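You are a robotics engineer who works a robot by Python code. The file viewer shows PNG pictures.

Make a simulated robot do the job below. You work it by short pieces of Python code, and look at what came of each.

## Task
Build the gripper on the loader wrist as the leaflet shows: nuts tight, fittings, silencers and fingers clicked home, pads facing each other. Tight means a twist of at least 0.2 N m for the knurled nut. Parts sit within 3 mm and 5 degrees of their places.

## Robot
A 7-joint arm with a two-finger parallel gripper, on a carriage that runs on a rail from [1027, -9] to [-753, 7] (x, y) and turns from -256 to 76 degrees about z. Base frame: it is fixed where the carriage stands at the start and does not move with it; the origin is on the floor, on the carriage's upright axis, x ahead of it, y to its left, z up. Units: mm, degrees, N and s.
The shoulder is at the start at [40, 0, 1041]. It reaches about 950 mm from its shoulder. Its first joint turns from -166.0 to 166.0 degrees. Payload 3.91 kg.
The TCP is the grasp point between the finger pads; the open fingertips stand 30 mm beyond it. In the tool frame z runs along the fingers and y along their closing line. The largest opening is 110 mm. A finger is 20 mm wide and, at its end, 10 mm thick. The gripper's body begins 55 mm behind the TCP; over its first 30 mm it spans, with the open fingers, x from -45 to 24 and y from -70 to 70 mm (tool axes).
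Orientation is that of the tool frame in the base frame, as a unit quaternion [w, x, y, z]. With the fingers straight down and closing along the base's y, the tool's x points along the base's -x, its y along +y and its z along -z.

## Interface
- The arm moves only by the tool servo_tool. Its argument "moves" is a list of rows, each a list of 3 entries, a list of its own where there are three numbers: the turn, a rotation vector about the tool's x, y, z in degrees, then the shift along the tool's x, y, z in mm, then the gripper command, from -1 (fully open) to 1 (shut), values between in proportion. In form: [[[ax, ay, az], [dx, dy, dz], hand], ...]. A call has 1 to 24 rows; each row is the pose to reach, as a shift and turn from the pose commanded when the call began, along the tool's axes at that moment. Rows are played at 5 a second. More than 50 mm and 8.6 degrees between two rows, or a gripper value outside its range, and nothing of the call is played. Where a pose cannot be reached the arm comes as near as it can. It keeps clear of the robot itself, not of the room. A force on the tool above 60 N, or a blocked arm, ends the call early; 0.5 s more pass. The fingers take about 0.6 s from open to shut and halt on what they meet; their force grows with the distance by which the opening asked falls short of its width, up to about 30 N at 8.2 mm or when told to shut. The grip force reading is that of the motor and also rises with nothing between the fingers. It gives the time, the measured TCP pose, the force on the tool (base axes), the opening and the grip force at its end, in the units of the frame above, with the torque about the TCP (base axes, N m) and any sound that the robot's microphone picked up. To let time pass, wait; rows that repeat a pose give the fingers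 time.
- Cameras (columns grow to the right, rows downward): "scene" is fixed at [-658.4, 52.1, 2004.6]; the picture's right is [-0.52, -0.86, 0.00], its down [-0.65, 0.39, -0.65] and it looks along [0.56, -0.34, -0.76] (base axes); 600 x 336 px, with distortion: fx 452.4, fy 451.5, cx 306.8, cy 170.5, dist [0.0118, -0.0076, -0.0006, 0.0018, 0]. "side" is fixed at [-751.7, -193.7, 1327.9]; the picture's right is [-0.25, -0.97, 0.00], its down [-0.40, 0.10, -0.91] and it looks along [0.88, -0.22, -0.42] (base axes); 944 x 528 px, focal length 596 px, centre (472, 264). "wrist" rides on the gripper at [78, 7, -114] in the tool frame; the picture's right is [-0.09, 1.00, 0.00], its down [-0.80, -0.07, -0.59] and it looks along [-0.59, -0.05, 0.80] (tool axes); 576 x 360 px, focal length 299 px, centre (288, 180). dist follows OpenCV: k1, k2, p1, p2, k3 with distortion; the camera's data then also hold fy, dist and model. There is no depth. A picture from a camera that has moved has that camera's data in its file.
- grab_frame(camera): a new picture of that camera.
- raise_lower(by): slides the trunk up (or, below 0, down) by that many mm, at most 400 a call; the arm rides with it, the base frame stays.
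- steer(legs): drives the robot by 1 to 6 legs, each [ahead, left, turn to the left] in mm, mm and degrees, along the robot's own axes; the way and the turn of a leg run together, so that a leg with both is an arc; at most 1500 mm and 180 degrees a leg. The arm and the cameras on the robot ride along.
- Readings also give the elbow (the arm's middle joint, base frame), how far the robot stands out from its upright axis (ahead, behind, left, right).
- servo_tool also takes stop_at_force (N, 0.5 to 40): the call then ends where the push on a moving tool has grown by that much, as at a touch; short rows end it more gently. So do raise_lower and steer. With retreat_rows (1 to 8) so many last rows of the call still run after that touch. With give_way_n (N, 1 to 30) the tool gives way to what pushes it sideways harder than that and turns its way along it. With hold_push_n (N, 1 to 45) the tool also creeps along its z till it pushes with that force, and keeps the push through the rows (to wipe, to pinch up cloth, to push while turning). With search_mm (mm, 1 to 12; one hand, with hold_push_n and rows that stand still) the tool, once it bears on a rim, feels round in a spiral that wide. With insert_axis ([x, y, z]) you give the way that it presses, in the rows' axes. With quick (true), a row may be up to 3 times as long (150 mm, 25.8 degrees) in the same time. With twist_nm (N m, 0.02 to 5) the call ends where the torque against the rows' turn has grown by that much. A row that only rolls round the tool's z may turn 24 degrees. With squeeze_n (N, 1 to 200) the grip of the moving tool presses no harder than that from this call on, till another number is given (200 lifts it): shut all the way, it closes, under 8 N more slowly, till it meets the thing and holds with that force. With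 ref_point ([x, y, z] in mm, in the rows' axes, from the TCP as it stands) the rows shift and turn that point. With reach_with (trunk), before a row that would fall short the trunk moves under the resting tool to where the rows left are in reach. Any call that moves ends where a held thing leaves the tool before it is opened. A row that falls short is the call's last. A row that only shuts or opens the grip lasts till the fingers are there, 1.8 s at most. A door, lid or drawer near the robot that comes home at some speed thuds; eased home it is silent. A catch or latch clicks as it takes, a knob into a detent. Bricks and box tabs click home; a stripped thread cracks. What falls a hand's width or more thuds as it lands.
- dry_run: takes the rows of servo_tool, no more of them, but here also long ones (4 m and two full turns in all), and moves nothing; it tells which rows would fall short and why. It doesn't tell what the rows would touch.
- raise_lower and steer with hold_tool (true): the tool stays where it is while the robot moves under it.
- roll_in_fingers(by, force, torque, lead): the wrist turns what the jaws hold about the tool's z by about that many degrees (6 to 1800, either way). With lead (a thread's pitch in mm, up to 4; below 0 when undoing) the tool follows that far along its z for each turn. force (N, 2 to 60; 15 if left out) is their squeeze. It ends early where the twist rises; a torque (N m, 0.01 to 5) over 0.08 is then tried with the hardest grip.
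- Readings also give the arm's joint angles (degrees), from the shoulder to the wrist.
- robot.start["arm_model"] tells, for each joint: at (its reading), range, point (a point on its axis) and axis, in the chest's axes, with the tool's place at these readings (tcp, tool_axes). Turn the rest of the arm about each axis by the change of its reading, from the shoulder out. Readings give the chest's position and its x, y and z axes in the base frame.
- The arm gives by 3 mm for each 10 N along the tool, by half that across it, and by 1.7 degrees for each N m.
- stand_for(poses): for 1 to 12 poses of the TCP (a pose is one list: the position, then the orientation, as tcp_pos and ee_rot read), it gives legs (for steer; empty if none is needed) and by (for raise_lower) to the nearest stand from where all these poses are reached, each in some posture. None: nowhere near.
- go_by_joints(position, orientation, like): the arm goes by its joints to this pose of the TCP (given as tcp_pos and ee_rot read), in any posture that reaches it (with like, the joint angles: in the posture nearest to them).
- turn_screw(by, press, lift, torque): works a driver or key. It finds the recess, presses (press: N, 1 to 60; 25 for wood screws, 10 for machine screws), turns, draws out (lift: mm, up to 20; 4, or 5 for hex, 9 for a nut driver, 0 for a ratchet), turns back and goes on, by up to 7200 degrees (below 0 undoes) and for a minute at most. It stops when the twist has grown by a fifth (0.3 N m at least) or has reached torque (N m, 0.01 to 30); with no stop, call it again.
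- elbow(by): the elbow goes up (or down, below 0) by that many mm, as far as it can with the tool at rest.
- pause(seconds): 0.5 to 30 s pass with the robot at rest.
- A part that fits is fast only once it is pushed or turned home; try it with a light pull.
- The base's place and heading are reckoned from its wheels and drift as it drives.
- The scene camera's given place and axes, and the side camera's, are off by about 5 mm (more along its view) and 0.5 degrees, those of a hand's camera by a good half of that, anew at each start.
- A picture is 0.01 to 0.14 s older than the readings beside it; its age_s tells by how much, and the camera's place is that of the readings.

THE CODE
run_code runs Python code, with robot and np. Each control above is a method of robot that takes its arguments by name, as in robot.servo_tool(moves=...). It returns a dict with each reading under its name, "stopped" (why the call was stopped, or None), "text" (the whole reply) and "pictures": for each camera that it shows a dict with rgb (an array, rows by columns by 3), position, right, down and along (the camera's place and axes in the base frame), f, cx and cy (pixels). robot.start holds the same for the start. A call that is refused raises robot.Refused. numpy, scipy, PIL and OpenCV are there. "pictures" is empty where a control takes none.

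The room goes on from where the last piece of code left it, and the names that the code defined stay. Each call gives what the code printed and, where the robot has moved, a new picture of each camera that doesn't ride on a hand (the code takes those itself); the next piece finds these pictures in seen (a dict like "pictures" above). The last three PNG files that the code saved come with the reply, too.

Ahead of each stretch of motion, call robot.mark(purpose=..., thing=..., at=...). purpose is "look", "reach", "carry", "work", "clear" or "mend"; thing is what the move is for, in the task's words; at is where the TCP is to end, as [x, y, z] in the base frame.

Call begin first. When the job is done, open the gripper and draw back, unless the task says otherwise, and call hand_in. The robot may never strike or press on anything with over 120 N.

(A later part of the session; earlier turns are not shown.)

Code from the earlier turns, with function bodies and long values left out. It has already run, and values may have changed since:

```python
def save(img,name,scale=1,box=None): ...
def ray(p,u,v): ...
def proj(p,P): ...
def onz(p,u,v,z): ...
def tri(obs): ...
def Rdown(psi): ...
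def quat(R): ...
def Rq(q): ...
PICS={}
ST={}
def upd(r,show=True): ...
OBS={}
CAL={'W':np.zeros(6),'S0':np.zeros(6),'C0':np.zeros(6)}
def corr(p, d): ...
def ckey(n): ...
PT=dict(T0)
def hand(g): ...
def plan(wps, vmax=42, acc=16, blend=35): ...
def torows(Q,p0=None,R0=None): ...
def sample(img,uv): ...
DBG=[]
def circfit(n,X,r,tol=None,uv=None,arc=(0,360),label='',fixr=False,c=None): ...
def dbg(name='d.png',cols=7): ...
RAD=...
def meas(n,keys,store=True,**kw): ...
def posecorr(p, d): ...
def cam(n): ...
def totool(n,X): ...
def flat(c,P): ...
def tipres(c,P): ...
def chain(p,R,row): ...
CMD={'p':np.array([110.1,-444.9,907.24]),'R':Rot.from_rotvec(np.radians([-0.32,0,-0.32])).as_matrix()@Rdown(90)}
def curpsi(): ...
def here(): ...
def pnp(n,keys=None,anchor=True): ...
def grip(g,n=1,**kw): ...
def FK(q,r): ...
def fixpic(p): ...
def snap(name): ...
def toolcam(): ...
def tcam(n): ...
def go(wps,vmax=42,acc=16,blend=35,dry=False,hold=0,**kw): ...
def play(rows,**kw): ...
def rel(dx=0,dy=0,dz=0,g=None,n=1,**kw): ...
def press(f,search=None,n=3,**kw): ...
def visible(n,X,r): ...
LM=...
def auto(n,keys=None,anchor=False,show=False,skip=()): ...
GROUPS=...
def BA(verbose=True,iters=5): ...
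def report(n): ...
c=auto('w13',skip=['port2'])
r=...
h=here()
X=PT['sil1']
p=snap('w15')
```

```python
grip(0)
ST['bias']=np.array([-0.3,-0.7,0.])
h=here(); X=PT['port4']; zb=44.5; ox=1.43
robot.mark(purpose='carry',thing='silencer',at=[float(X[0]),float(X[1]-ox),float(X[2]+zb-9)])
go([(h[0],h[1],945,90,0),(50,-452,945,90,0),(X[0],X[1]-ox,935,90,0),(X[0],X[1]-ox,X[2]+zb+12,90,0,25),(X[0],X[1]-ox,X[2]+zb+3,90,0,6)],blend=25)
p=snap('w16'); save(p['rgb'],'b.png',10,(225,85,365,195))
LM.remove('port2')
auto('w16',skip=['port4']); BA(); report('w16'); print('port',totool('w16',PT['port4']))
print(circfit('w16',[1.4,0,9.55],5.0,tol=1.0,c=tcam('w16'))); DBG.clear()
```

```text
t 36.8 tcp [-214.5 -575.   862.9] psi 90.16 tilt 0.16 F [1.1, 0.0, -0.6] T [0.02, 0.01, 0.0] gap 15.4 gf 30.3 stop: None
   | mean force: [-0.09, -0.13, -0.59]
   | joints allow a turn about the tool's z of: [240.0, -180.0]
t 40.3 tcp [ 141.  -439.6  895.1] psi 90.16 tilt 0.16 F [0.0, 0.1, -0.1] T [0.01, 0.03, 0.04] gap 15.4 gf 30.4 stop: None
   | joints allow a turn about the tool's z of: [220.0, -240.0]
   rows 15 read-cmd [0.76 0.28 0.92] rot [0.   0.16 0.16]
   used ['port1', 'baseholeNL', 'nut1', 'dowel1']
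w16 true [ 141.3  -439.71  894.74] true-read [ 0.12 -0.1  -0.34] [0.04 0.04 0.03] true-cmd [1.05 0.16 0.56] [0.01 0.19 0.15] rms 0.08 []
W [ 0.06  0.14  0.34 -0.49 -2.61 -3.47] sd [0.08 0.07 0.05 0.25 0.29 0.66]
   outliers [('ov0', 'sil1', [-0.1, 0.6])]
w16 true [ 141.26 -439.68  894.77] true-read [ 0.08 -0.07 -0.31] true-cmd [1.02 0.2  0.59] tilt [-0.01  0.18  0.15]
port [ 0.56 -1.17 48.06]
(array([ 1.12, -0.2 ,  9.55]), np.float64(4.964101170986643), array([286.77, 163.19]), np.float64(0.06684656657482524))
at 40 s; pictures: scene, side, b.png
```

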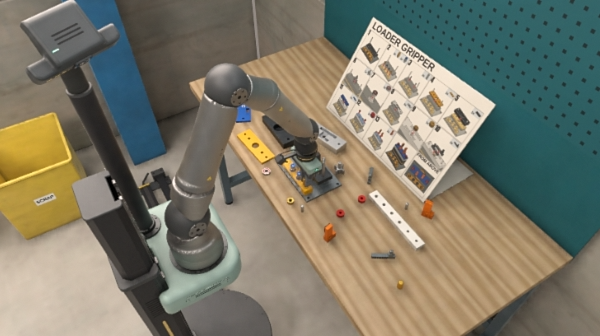

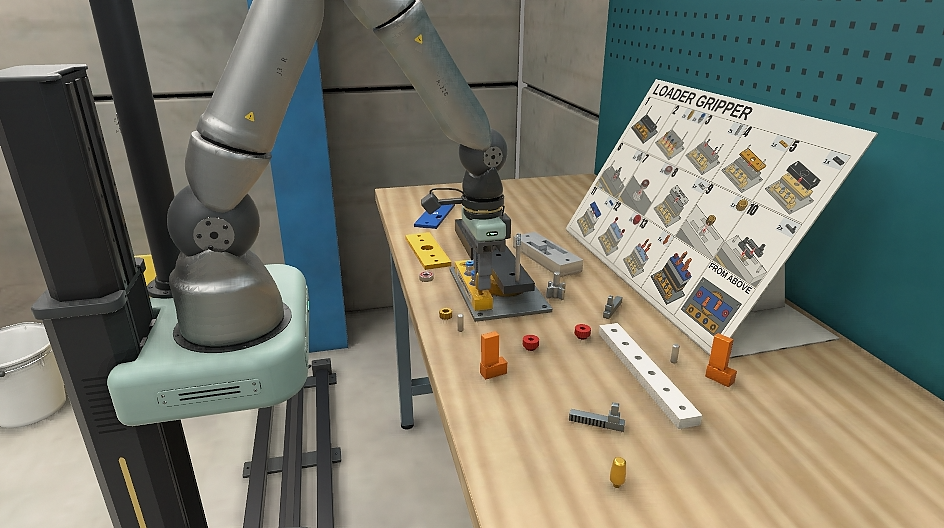

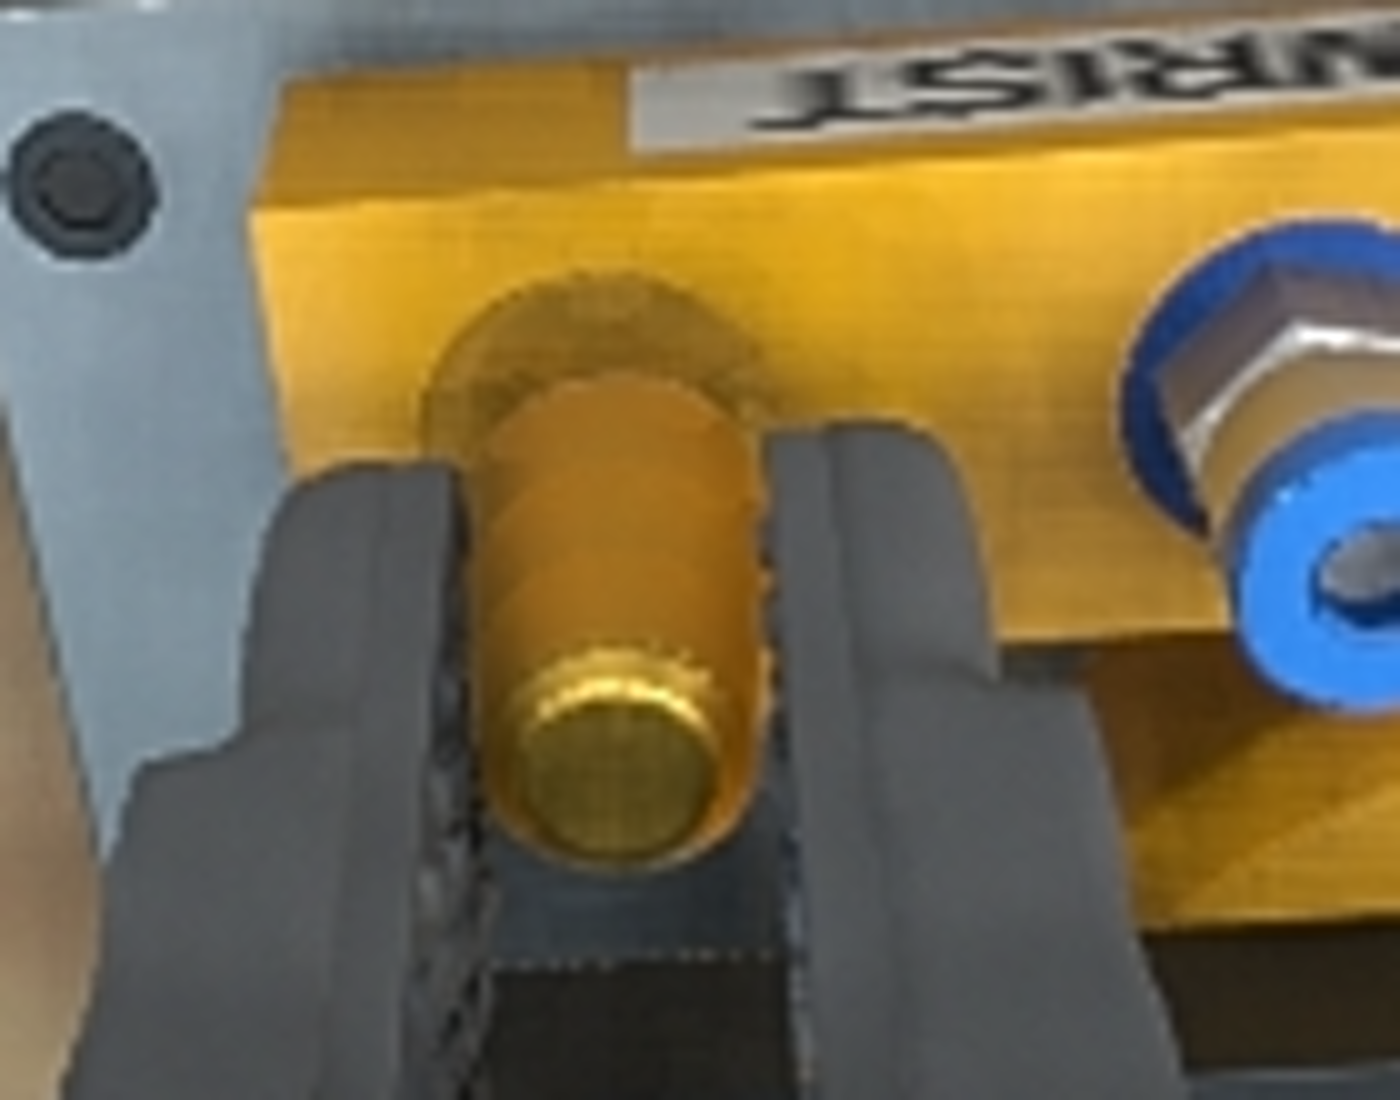

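```python
CNT=[17]
def look(skip=(),ba=False):
    n='w%d'%CNT[0]; CNT[0]+=1; snap(n); auto(n,skip=skip)
    if ba: BA(verbose=False); report(n)
    return n
def sync(n):
    c=cam(n); ST['bias']=np.zeros(3); CMD['p']=c['tcp'].copy(); CMD['R']=c['Rt'].copy()
def seat(X,held,thing,zhome,skip,n,force=20,dz=2.2):
    d=totool(n,X)[:2]-held
    rel(0.9*d[0],0.9*d[1],dz)
    n=look(skip); d=totool(n,X)[:2]-held; print('residual',d,'z',totool(n,X)[2])
    if np.hypot(*d)>0.45:
        rel(0.9*d[0],0.9*d[1],0.4); n=look(skip); d=totool(n,X)[:2]-held; print('residual',d)
    robot.mark(purpose='work',thing=thing,at=[float(X[0]),float(X[1]),float(zhome)])
    ST['bias']=np.zeros(3)
    r=press(force,search=2)
    n=look(skip); sync(n); print('target in tool',totool(n,X))
    return r,n
r,n=seat(PT['port4'],np.array([1.2,-0.15]),'silencer',882,['port4'],'w16')
save(PICS[n]['rgb'],'b.png',10,(225,85,365,195))
if 'snap' in r['text']:
    r=rel(0,0,-3,n=3,stop_at_force=4)
```

```text
t 40.9 tcp [ 140.4 -441.4  892.1] psi 90.16 tilt 0.16 F [-0.5, 0.0, -0.8] T [0.03, 0.0, 0.01] gap 15.4 gf 29.7 stop: None
   | joints allow a turn about the tool's z of: [220.0, -240.0]
   rows 1 read-cmd [ 1.08 -0.95  0.12] rot [0.   0.16 0.16]
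   used ['port1', 'baseholeNL', 'nut1', 'dowel1']
w17 true [ 140.27 -440.88  891.95] true-read [ 0.54  0.02 -0.11] [ 0.01  0.02 -0.03] true-cmd [ 0.95 -0.43 -0.02] [-0.    0.18  0.18] rms 0.03 []
residual [ 0.55 -0.04] z 45.247955558004584
t 41.4 tcp [ 139.9 -441.   891.6] psi 90.16 tilt 0.23 F [0.7, 0.2, 0.3] T [-0.03, -0.02, -0.01] gap 15.4 gf 30.3 stop: None
   | joints allow a turn about the tool's z of: [220.0, -240.0]
   rows 1 read-cmd [ 0.61 -1.04  0.02] rot [-0.16  0.16  0.16]
   used ['port1', 'baseholeNL', 'nut1', 'dowel1']
w18 true [ 139.67 -440.59  891.7 ] true-read [ 0.85 -0.18  0.31] [-0.01 -0.03  0.04] true-cmd [ 0.38 -0.63  0.13] [-0.13  0.15  0.18] rms 0.02 []
residual [0.36 0.54]
t 43.6 tcp [ 140.9 -439.9  883. ] psi 90.16 tilt 0.11 F [0.9, -0.3, 0.3] T [0.02, 0.0, -0.01] gap 15.4 gf 30.2 stop: stopped in row 3: it sank and bears again, or is held from two sides; the commanded pose is now the measured one
   | mean force: [-0.14, -0.27, 6.22]
   | joints allow a turn about the tool's z of: [220.0, -240.0]
   | the tool went since the first touch: [-0.3, -0.4, -0.8]
   | heard: snap
   | stopped in row 3: it sank and bears again, or is held from two sides; the commanded pose is now the measured one
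   rows 3 read-cmd [ 0.13 -0.05  0.09] rot [-0.08  0.08  0.16]
   used ['port1', 'baseholeNL', 'nut1', 'dowel1']
w19 true [ 139.91 -441.02  883.43] true-read [-0.34 -1.    0.32] [-0.01  0.02  0.03] true-cmd [-0.85 -1.16  0.52] [-0.09  0.08  0.18] rms 0.02 []
target in tool [ 1.94  0.08 36.72]
t 44.9 tcp [ 141.  -439.9  883. ] psi 90.16 tilt 0.23 F [0.9, 0.0, -0.7] T [0.01, -0.01, -0.03] gap 15.4 gf 29.6 stop: stopped in row 3: the force on the tool changed by as much as was asked; the commanded pose now lies on the row's line, as far along as the tool got
   | joints allow a turn about the tool's z of: [220.0, -240.0]
   | stopped in row 3: the force on the tool changed by as much as was asked; the commanded pose now lies on the row's line, as far along as the tool got
   rows 3 read-cmd [ 1.09  1.12 -0.  ] rot [-0.07  0.08 -0.02]
at 45 s; pictures: scene, side, b.png
```

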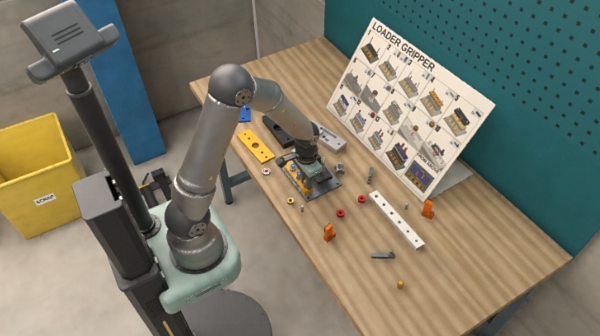

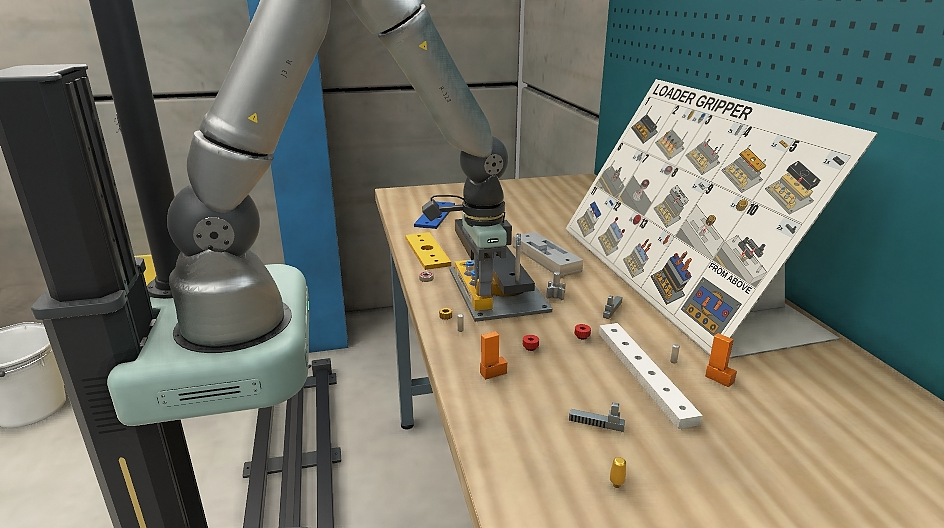

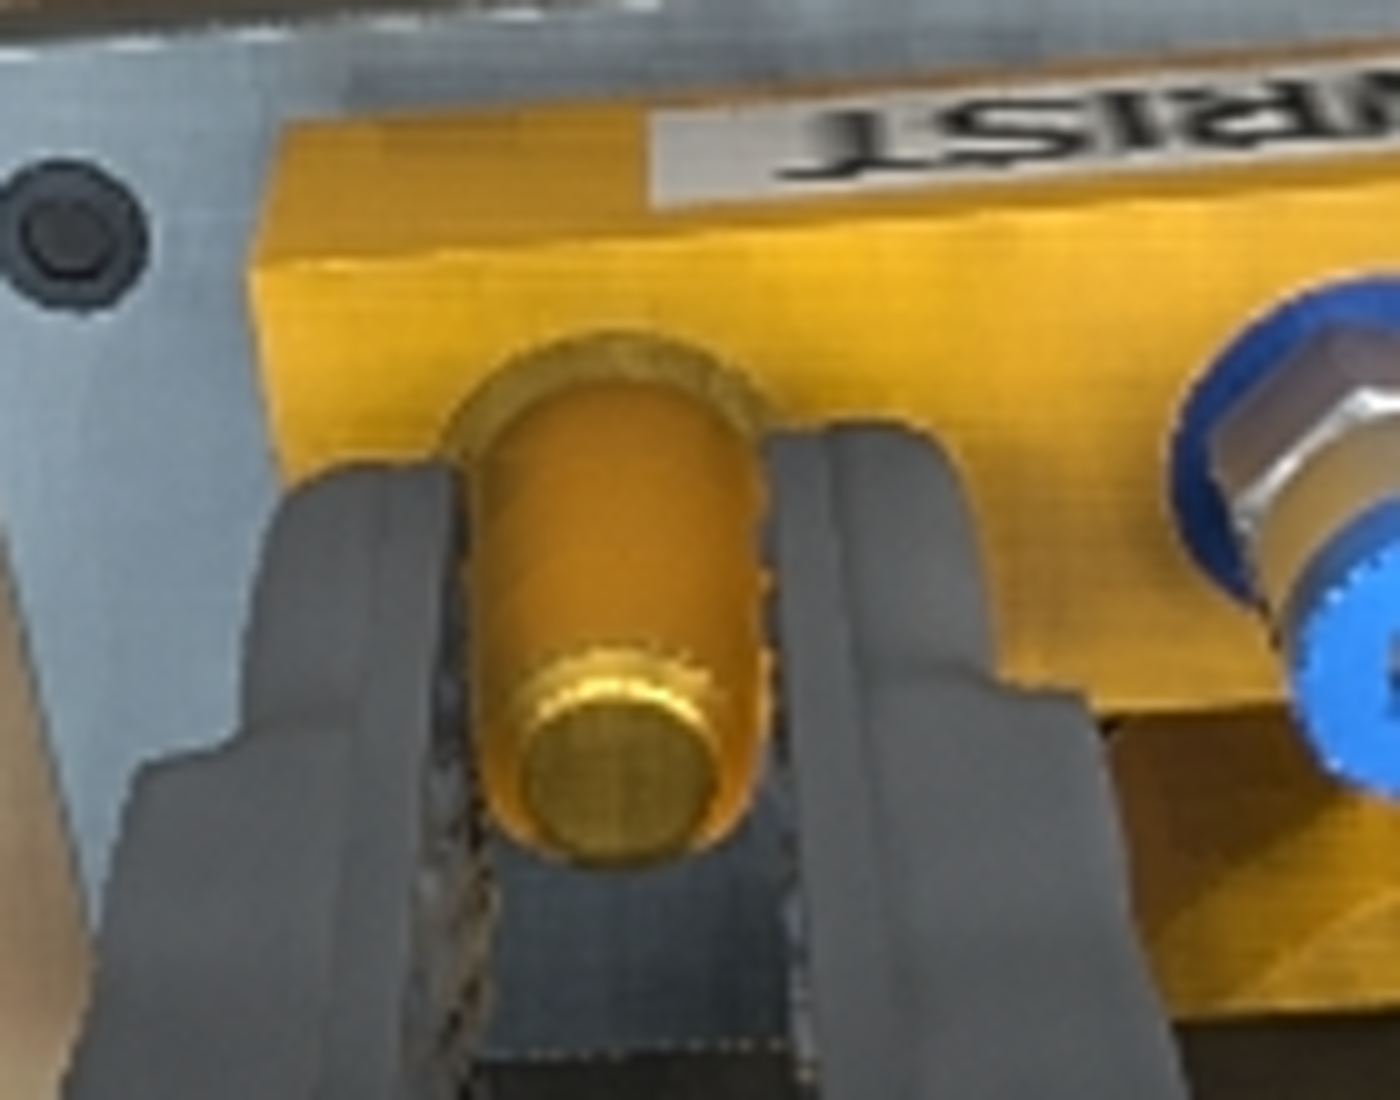

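```python
LM.remove('port4')
h=here()
robot.mark(purpose='clear',thing='silencer',at=[float(h[0]),float(h[1]),940])
grip(28)
X=PT['sil2']
robot.mark(purpose='reach',thing='second silencer',at=[float(X[0]),float(X[1]),863])
go([(h[0],h[1],945,90,28),(X[0],X[1],945,90,30),(X[0],X[1],X[2]+42,90,30)],blend=30)
n=look(); RAD['sil2']=5.0
save(PICS[n]['rgb'],'a.png',2.5)
meas(n,['sil2'],tol=2.0); dbg()
```

```text
t 45.5 tcp [ 140.9 -439.9  883.1] psi 90.16 tilt 0.23 F [-0.1, -0.1, -0.1] T [0.02, 0.0, -0.02] gap 28.3 gf 0.1 stop: None
   | mean force: [-0.33, 0.03, 0.04]
   | joints allow a turn about the tool's z of: [220.0, -240.0]
t 49.2 tcp [-298.1 -481.   895.6] psi 90.16 tilt 0.23 F [-0.7, 1.3, -1.0] T [-0.02, -0.02, 0.0] gap 29.9 gf 0.1 stop: None
   | joints allow a turn about the tool's z of: [250.0, -170.0]
   rows 16 read-cmd [-0.37  0.28  0.21] rot [0.16 0.16 0.16]
   used []
w20 sil2 [-298.35 -481.98  853.39] r 5.44 e 0.20 d [-0.62 -0.7 ]
at 49 s; pictures: scene, side, a.png, d.png
```

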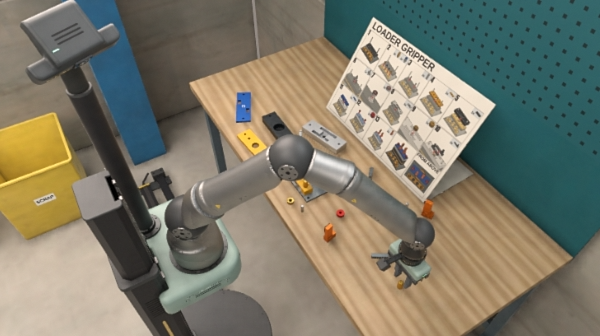

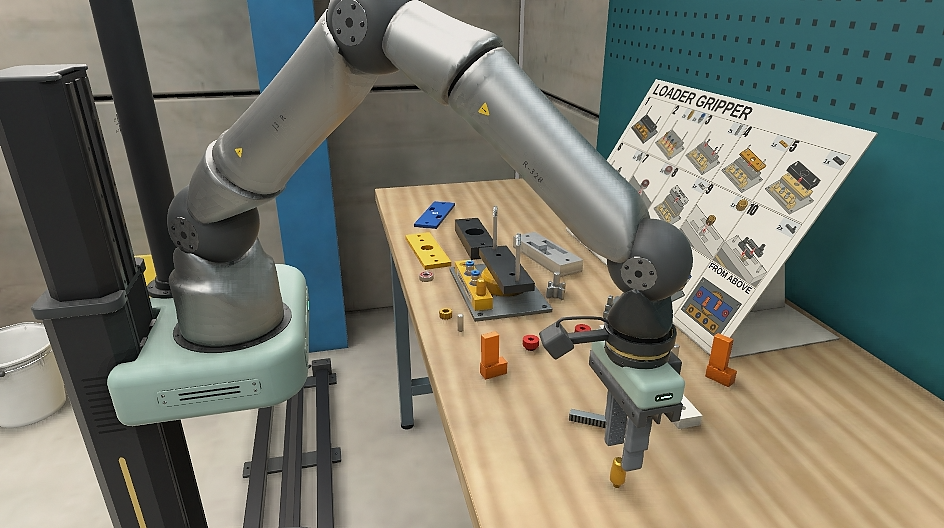

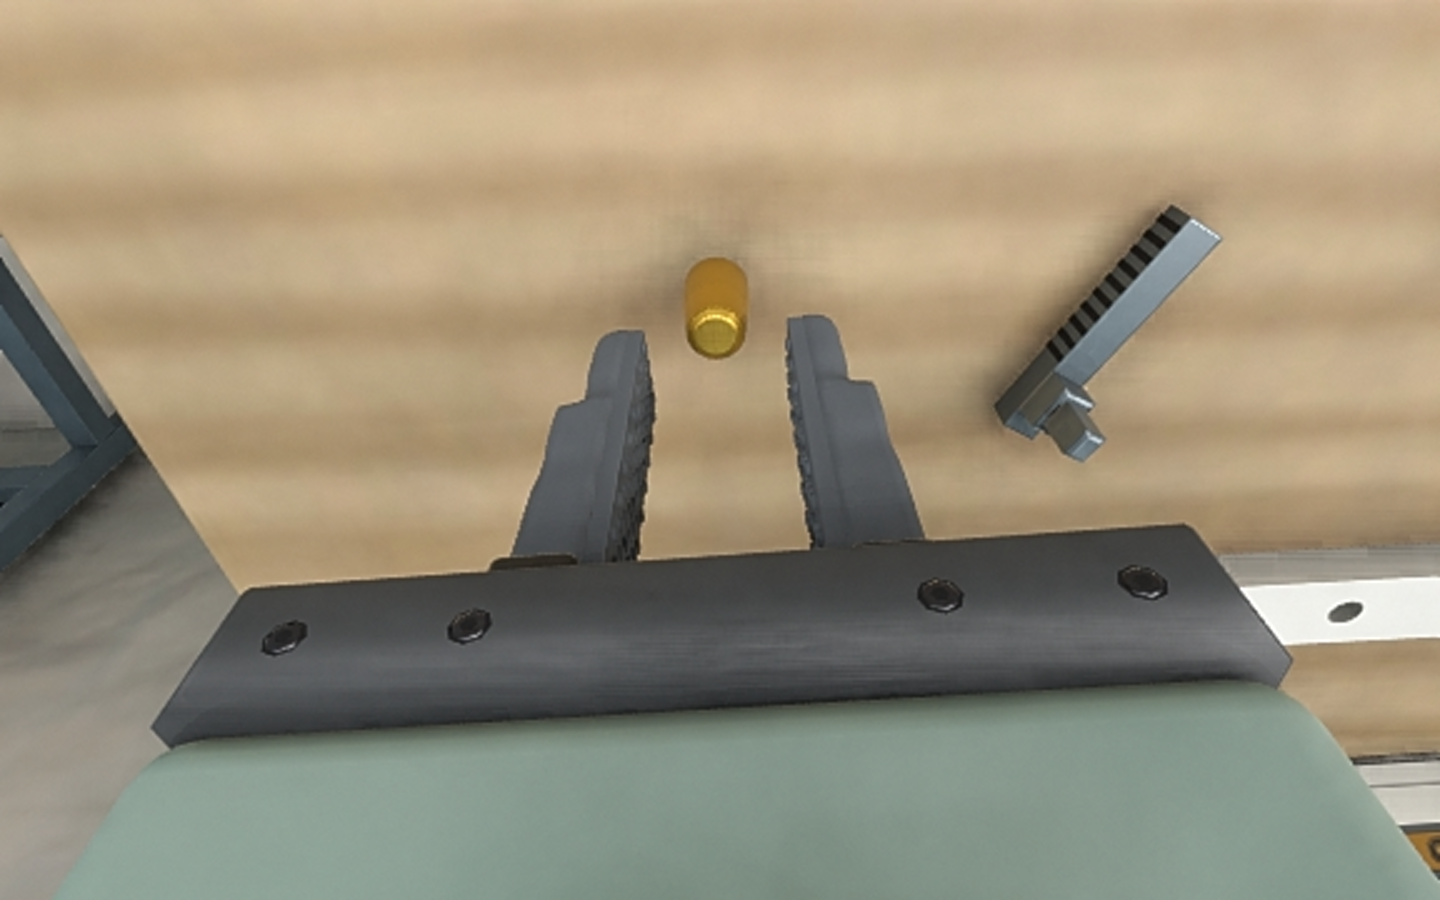

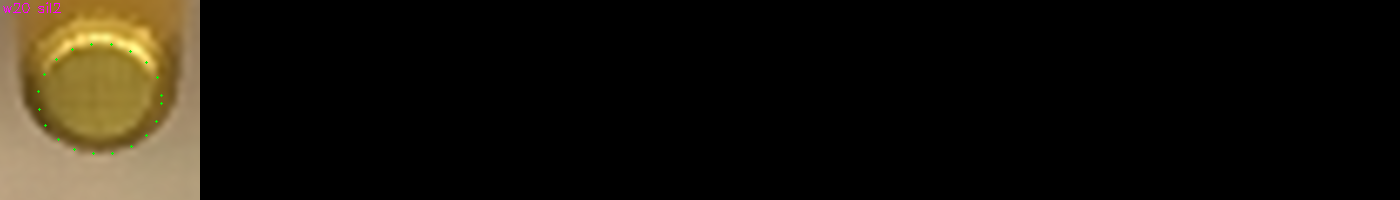

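```python
meas(n,[('sil2',(715/2.5,333/2.5))],tol=0.7,fixr=True); BA(); report(n)
X=PT['sil2']; print(X,totool(n,X))
ST['bias']=0.7*(cam(n)['tcp']-PICS[n]['cmd'])
go([(X[0],X[1],X[2]+33,90,30),(X[0],X[1],X[2]+9.5,90,30)],vmax=14,blend=3)
n=look(); meas(n,['sil2'],tol=1.3,fixr=True); BA(); report(n); t=totool(n,PT['sil2']); print(t)
assert abs(t[1])<1.6 and abs(t[0])<3
grip(0)
ST['bias']=np.array([0,0,0.])
h=here(); X=PT['port1']; zb=t[2]+35; ox=t[0]+0.2
robot.mark(purpose='carry',thing='second silencer',at=[float(X[0]),float(X[1]-ox),float(X[2]+zb-9)])
go([(h[0],h[1],950,90,0),(60,-445,955,90,0),(X[0],X[1]-ox,945,90,0),(X[0],X[1]-ox,X[2]+zb+12,90,0,25),(X[0],X[1]-ox,X[2]+zb+3,90,0,6)],blend=25)
n=look(['port1']); save(PICS[n]['rgb'],'a.png',2.5)
print('port',totool(n,PT['port1']))
print(circfit(n,[t[0],0,t[2]],5.0,tol=1.0,c=tcam(n))); dbg()
```

```text
w20 sil2 [-298.32 -480.56  853.39] r 5.00 e 0.11 d [-0.59  0.71]
W [ 0.08  0.13  0.35 -0.45 -2.57 -3.46] sd [0.08 0.07 0.05 0.24 0.29 0.66]
   outliers [('ov0', 'sil1', [-0.0, 0.6])]
w20 true [-297.44 -481.73  895.12] true-read [ 0.33 -0.35  0.16] true-cmd [ 0.29 -0.45 -0.28] tilt [0.15 0.11 0.14]
[-297.98 -481.06  853.3 ] [ 0.56 -0.46 41.82]
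t 50.4 tcp [-298.8 -482.3  865.4] psi 90.16 tilt 0.23 F [-0.7, 0.1, 0.0] T [-0.03, 0.01, 0.01] gap 29.9 gf 0.2 stop: None
   | joints allow a turn about the tool's z of: [250.0, -170.0]
   rows 4 read-cmd [-0.61 -1.55  2.41] rot [0.16 0.16 0.16]
   used []
w21 sil2 [-298.24 -481.54  853.3 ] r 5.00 e 0.30 d [-0.26 -0.48]
W [ 0.07  0.13  0.34 -0.46 -2.58 -3.46] sd [0.08 0.07 0.05 0.24 0.29 0.66]
   outliers [('ov0', 'sil1', [-0.0, 0.6])]
w21 true [-298.63 -481.53  864.85] true-read [ 0.17  0.24 -0.16] true-cmd [-0.44 -0.78  1.86] tilt [0.22 0.12 0.11]
[ 0.31  0.6  11.54]
t 51.0 tcp [-298.8 -482.3  865.3] psi 90.16 tilt 0.23 F [0.2, 0.1, 0.2] T [0.0, -0.02, 0.02] gap 15.8 gf 29.8 stop: None
   | mean force: [0.04, -0.12, 0.35]
   | joints allow a turn about the tool's z of: [250.0, -170.0]
t 55.4 tcp [ 267.5 -441.1  895.7] psi 90.16 tilt 0.16 F [-1.4, -0.4, -0.7] T [-0.01, 0.0, 0.0] gap 15.8 gf 29.9 stop: None
   | joints allow a turn about the tool's z of: [200.0, -250.0]
   rows 20 read-cmd [ 1.71 -0.13 -0.41] rot [0.16 0.   0.16]
   rejected baseholeNL r 3.63 e 0.36
   rejected nut2 r 4.02 e 0.23
   used ['wh1', 'blk_h2', 'yel_h2']
w22 true [ 267.47 -440.42  896.74] true-read [-0.8  -0.13  0.48] [ 0.05 -0.06 -0.02] true-cmd [1.68 0.56 0.62] [ 0.19 -0.05  0.09] rms 0.11 []
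port [-0.21 -1.73 50.16]
(array([ 0.27, -0.14, 11.54]), np.float64(5.038958861131643), array([287.04, 162.42]), np.float64(0.11309855050335305))
at 55 s; pictures: scene, side, a.png, d.png
```

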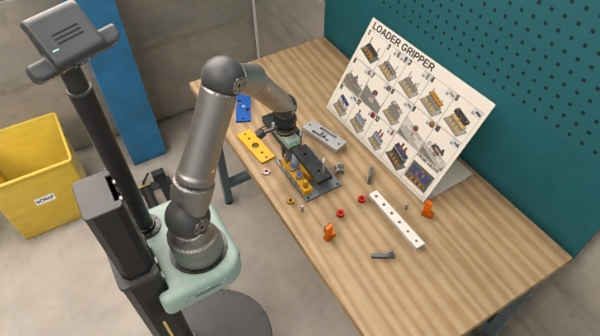

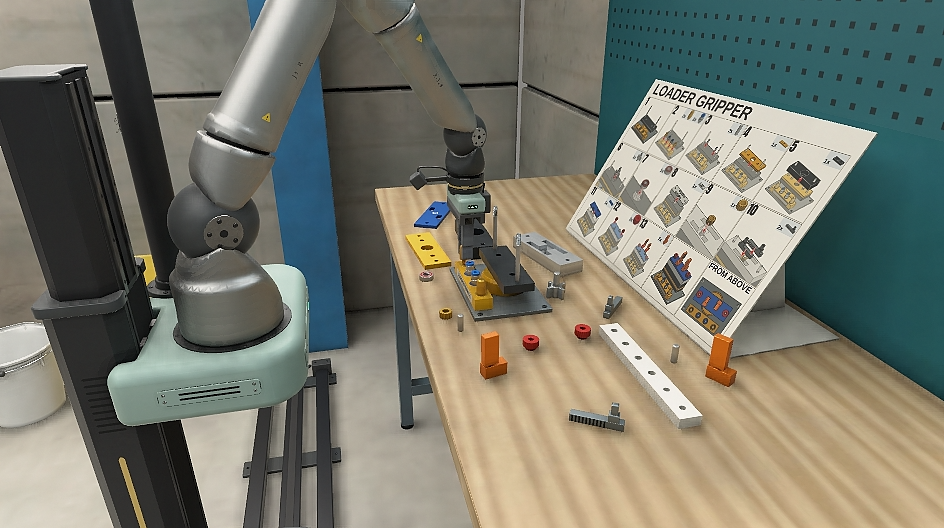

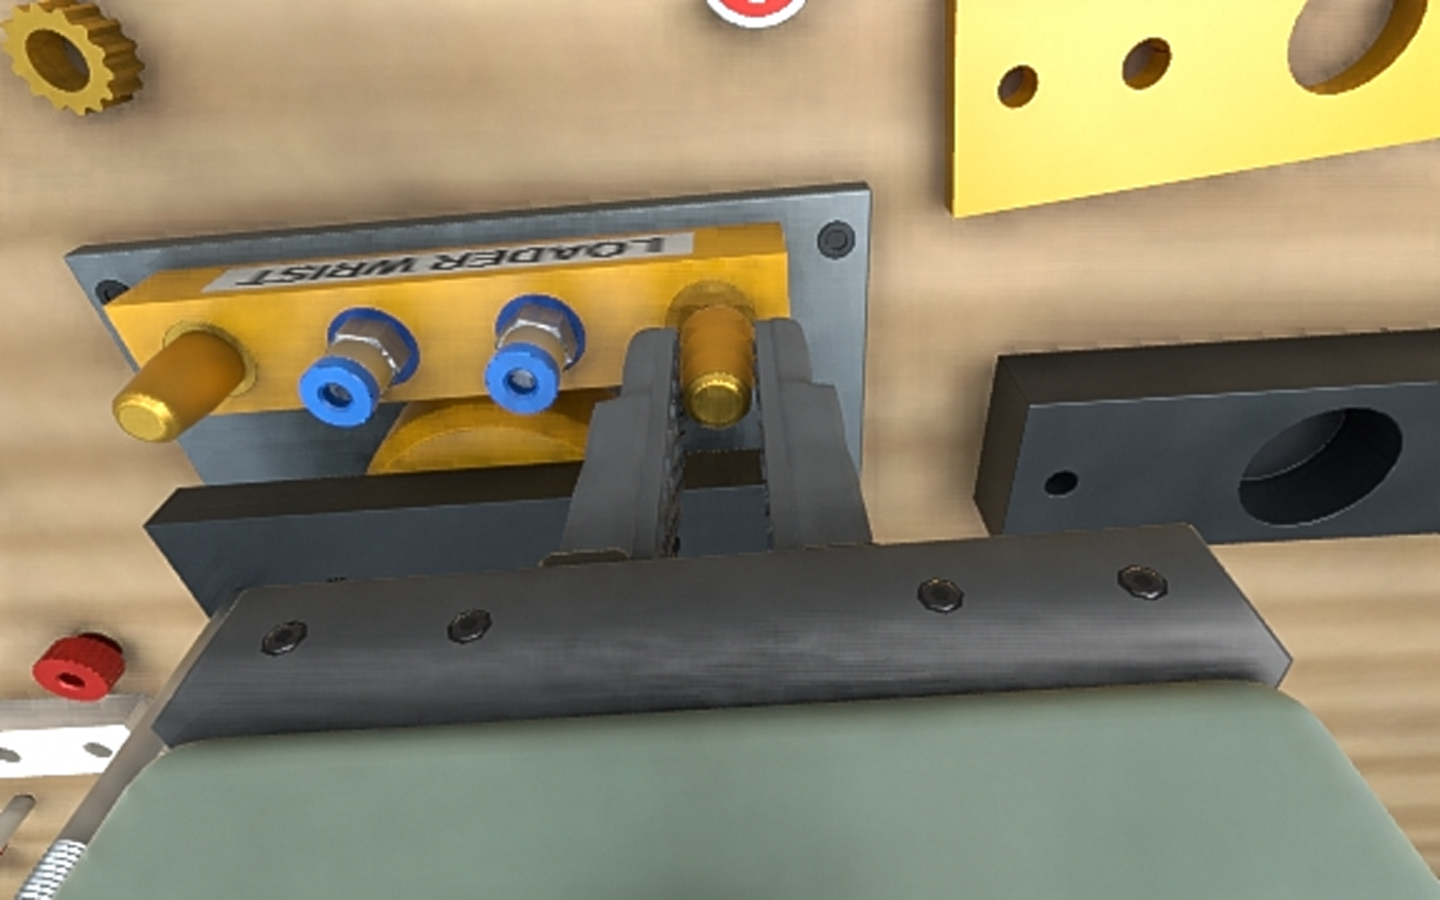

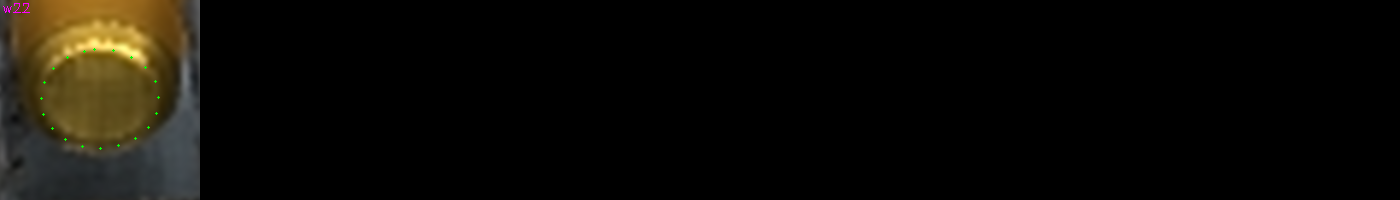

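```python
PT['baseholeFL']=onz(cam(n),836/2.5,239/2.5,PT['baseholeNL'][2]); RAD['baseholeFL']=4.95; GROUPS[2].append('baseholeFL'); LM.append('baseholeFL')
PT['yel_d2']=onz(cam(n),1146/2.5,63/2.5,PT['yel_h2'][2]); RAD['yel_d2']=5.4; GROUPS[8].append('yel_d2'); LM.append('yel_d2')
for m in ['w5','w6','w7','w10','w11','w12','w13',n]:
    for k in ['baseholeFL','yel_d2']:
        if visible(m,PT[k],RAD[k]): meas(m,[k])
OBS.pop((n,'wh1'))
BA(); report(n); print('port',totool(n,PT['port1']))
X_,r_,uv_,e_=circfit(n,PT['port1'],10.85,tol=1.0,arc=(30,150),fixr=True); print(X_,PT['port1'],e_)
dbg()
def seat(X,held,thing,zhome,skip,n,force=20,dz=2.4,search=2):
    d=totool(n,X)[:2]-held
    rel(0.95*d[0],0.95*d[1],dz)
    n=look(skip); d=totool(n,X)[:2]-held; print('residual',d,'z',totool(n,X)[2])
    if np.hypot(*d)>0.9:
        rel(0.9*d[0],0.9*d[1],0.3); n=look(skip); d=totool(n,X)[:2]-held; print('residual',d)
    robot.mark(purpose='work',thing=thing,at=[float(X[0]),float(X[1]),float(zhome)])
    ST['bias']=np.zeros(3)
    r=press(force,search=search)
    n=look(skip); sync(n); print('target in tool',totool(n,X))
    return r,n
r,n=seat(PT['port1'],np.array([0.55,-0.1]),'second silencer',885,['port1','wh1','nut2','baseholeNL'],n)
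save(PICS[n]['rgb'],'b.png',10,(225,85,365,195))
if 'snap' in r['text']:
    r=rel(0,0,-3,n=3,stop_at_force=4)
```

```text
w5 baseholeFL [ 299.03 -430.96  825.37] r 4.98 e 0.09 d [ 0.18 -0.26]
w6 baseholeFL [ 299.01 -430.96  825.37] r 5.00 e 0.09 d [ 0.16 -0.26]
w7 baseholeFL [ 298.99 -430.98  825.37] r 5.03 e 0.11 d [ 0.14 -0.27]
w10 baseholeFL [ 299.01 -430.96  825.37] r 4.95 e 0.06 d [ 0.17 -0.25]
w11 baseholeFL [ 299.01 -430.93  825.37] r 4.99 e 0.08 d [ 0.16 -0.22]
w12 baseholeFL [ 298.99 -431.    825.37] r 4.98 e 0.07 d [ 0.14 -0.29]
w12 yel_d2 [ 367.69 -396.1   826.88] r 5.24 e 0.07 d [ 0.24 -0.17]
w13 baseholeFL [ 299.   -430.96  825.37] r 5.01 e 0.08 d [ 0.15 -0.25]
w13 yel_d2 [ 367.7  -396.1   826.88] r 5.23 e 0.04 d [ 0.24 -0.17]
w22 baseholeFL [ 298.93 -431.08  825.37] r 4.94 e 0.05 d [ 0.08 -0.37]
w22 yel_d2 [ 367.6  -396.14  826.88] r 5.19 e 0.07 d [ 0.14 -0.21]
W [ 0.07  0.12  0.34 -0.42 -2.57 -3.46] sd [0.08 0.06 0.04 0.23 0.29 0.66]
   outliers [('ov0', 'sil1', [-0.0, 0.6])]
w22 true [ 267.66 -440.26  896.66] true-read [-0.6   0.03  0.41] true-cmd [1.87 0.71 0.55] tilt [ 0.14 -0.01  0.05]
port [-0.37 -1.79 50.24]
[ 265.93 -440.46  846.42] [ 265.88 -440.51  846.42] 0.07226441491610824
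t 55.9 tcp [ 264.5 -441.9  895.8] psi 90.16 tilt 0.16 F [0.2, 0.5, -0.5] T [0.01, 0.04, -0.03] gap 15.8 gf 30.2 stop: None
   | joints allow a turn about the tool's z of: [200.0, -250.0]
   rows 1 read-cmd [ 0.32 -0.05  2.09] rot [-0.   -0.16  0.16]
   used ['blk_h2', 'yel_h2', 'baseholeFL', 'yel_d2']
w23 true [ 264.66 -441.27  894.65] true-read [ 0.27 -0.42 -0.49] [0.   0.   0.01] true-cmd [0.48 0.57 0.94] [ 0.08 -0.14  0.08] rms 0.04 []
residual [0.15 1.2 ] z 48.23245774079005
t 56.4 tcp [ 266.3 -441.7  895.1] psi 90.16 tilt 0.00 F [0.0, -0.3, 0.0] T [-0.03, 0.02, -0.01] gap 15.8 gf 30.4 stop: None
   | joints allow a turn about the tool's z of: [200.0, -250.0]
   rows 1 read-cmd [1.04 0.01 1.69] rot [-0.   -0.    0.16]
   used ['blk_h2', 'yel_h2', 'baseholeFL', 'yel_d2']
w24 true [ 266.2  -441.    893.91] true-read [ 0.17  0.36 -1.06] [ 0.06  0.01 -0.03] true-cmd [0.94 0.71 0.5 ] [ 0.03 -0.02  0.06] rms 0.04 []
residual [-0.08 -0.24]
t 58.7 tcp [ 266.  -442.2  884.1] psi 90.16 tilt 0.34 F [-0.2, 0.6, 0.3] T [0.0, -0.06, 0.02] gap 15.8 gf 30.0 stop: stopped in row 3: it sank and bears again, or is held from two sides; the commanded pose is now the measured one
   | mean force: [-0.79, -0.11, 5.63]
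   | joints allow a turn about the tool's z of: [200.0, -250.0]
   | the tool went since the first touch: [-0.1, -0.4, -1.0]
   | heard: snap
   | stopped in row 3: it sank and bears again, or is held from two sides; the commanded pose is now the measured one
   rows 3 read-cmd [-0.03  0.09  0.09] rot [0.24 0.24 0.16]
   used ['yel_h2', 'baseholeFL', 'yel_d2']
w25 true [ 266.13 -441.77  884.85] true-read [ 0.33 -0.28  0.15] [ 0.   -0.03 -0.01] true-cmd [0.1  0.52 0.84] [0.25 0.21 0.12] rms 0.03 []
target in tool [ 1.1  -0.11 38.43]
t 60.0 tcp [ 266.  -442.2  884.1] psi 90.16 tilt 0.34 F [-0.8, -0.7, -0.2] T [0.03, -0.07, 0.01] gap 15.8 gf 29.9 stop: stopped in row 3: the force on the tool changed by as much as was asked; the commanded pose now lies on the row's line, as far along as the tool got
   | joints allow a turn about the tool's z of: [200.0, -250.0]
   | stopped in row 3: the force on the tool changed by as much as was asked; the commanded pose now lies on the row's line, as far along as the tool got
   rows 3 read-cmd [-0.13 -0.43 -0.  ] rot [-0.01  0.03  0.04]
at 60 s; pictures: scene, side, d.png, b.png
```

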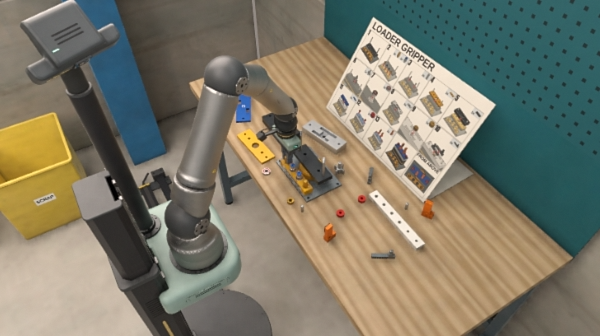

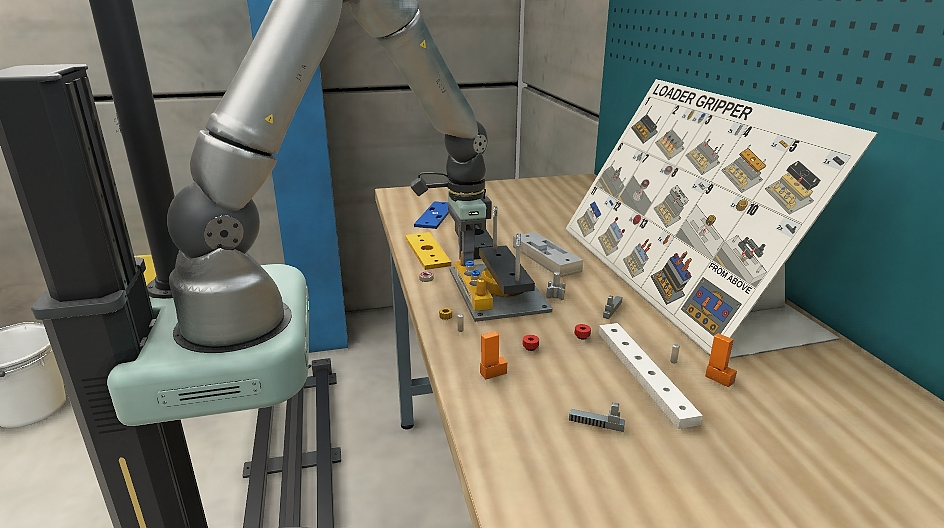

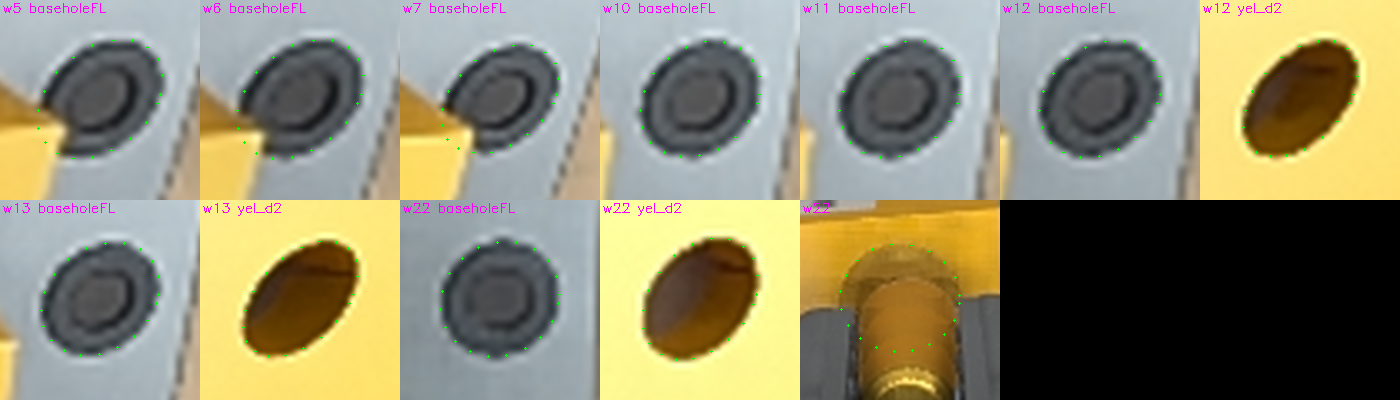

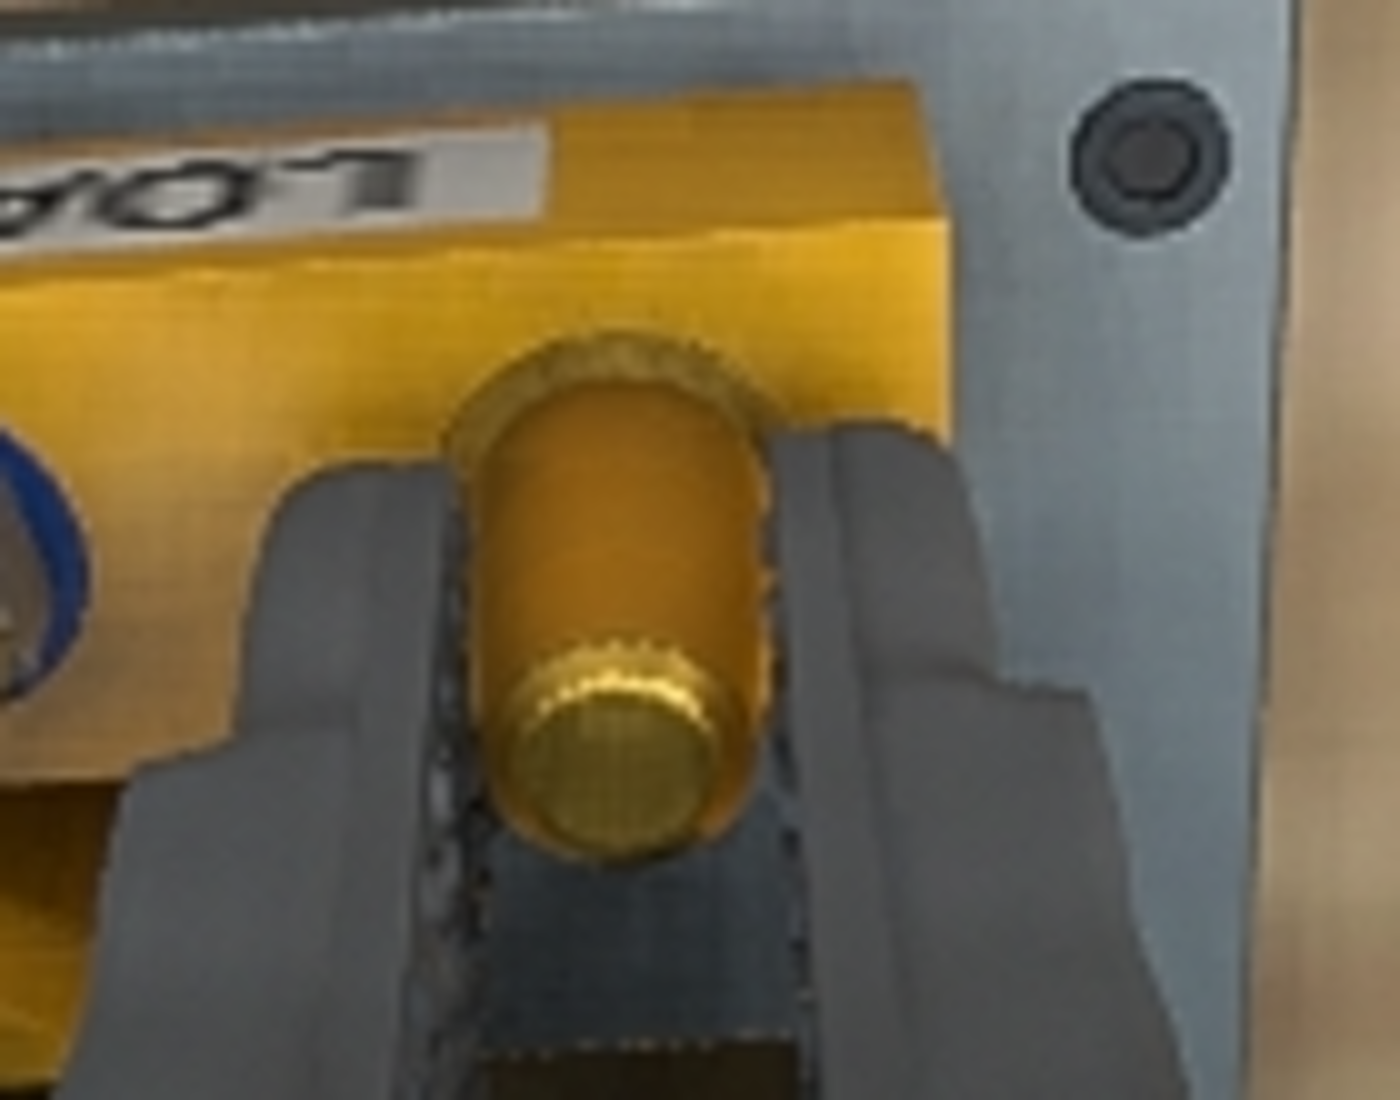

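```python
LM.remove('port1')
h=here()
robot.mark(purpose='clear',thing='second silencer',at=[float(h[0]),float(h[1]),940])
grip(26)
X=PT['dowel1']; print(X)
robot.mark(purpose='reach',thing='dowel',at=[float(X[0]),float(X[1]),float(X[2]+22)])
go([(h[0],h[1],938,90,26),(X[0],X[1],930,50,24),(X[0],X[1],X[2]+42,50,24)],blend=25)
n=look(ba=True); save(PICS[n]['rgb'],'a.png',2.5)
print(PT['dowel1'],totool(n,PT['dowel1']),CAL['W'])
a=PICS['ov0']['rgb'][48:75,340:432].astype(float); save(np.clip(a*3,0,255).astype(np.uint8),'b.png',14)
```

```text
t 60.6 tcp [ 266.8 -442.7  885.3] psi 90.16 tilt 0.34 F [0.3, 0.0, 0.5] T [0.01, 0.03, -0.02] gap 25.9 gf 0.1 stop: None
   | mean force: [-0.09, 0.42, 0.0]
   | joints allow a turn about the tool's z of: [200.0, -250.0]
[  76.14 -387.09  845.77]
t 63.0 tcp [  76.2 -388.1  889.7] psi 50.05 tilt 0.00 F [0.1, -0.3, -0.1] T [0.0, 0.02, 0.02] gap 23.8 gf 0.0 stop: None
   | joints allow a turn about the tool's z of: [200.0, -270.0]
   rows 10 read-cmd [ 0.06 -1.01  1.93] rot [0.   0.   0.05]
   used ['baseholeNL', 'dowelholeB', 'dowel1']
w26 true [  76.35 -388.43  889.17] true-read [ 1.17 -1.44 -0.24] [ 0.04 -0.03  0.04] true-cmd [ 0.21 -1.34  1.39] [0.04 0.   0.03] rms 0.07 []
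w26 true [  76.07 -388.07  889.42] true-read [ 0.89 -1.08  0.  ] true-cmd [-0.08 -0.98  1.64] tilt [0.01 0.01 0.02]
[  76.16 -386.58  846.52] [ 1.2  -0.88 42.89] [ 0.09  0.11  0.34 -0.35 -2.47 -4.27]
at 63 s; pictures: scene, side, a.png, b.png
```

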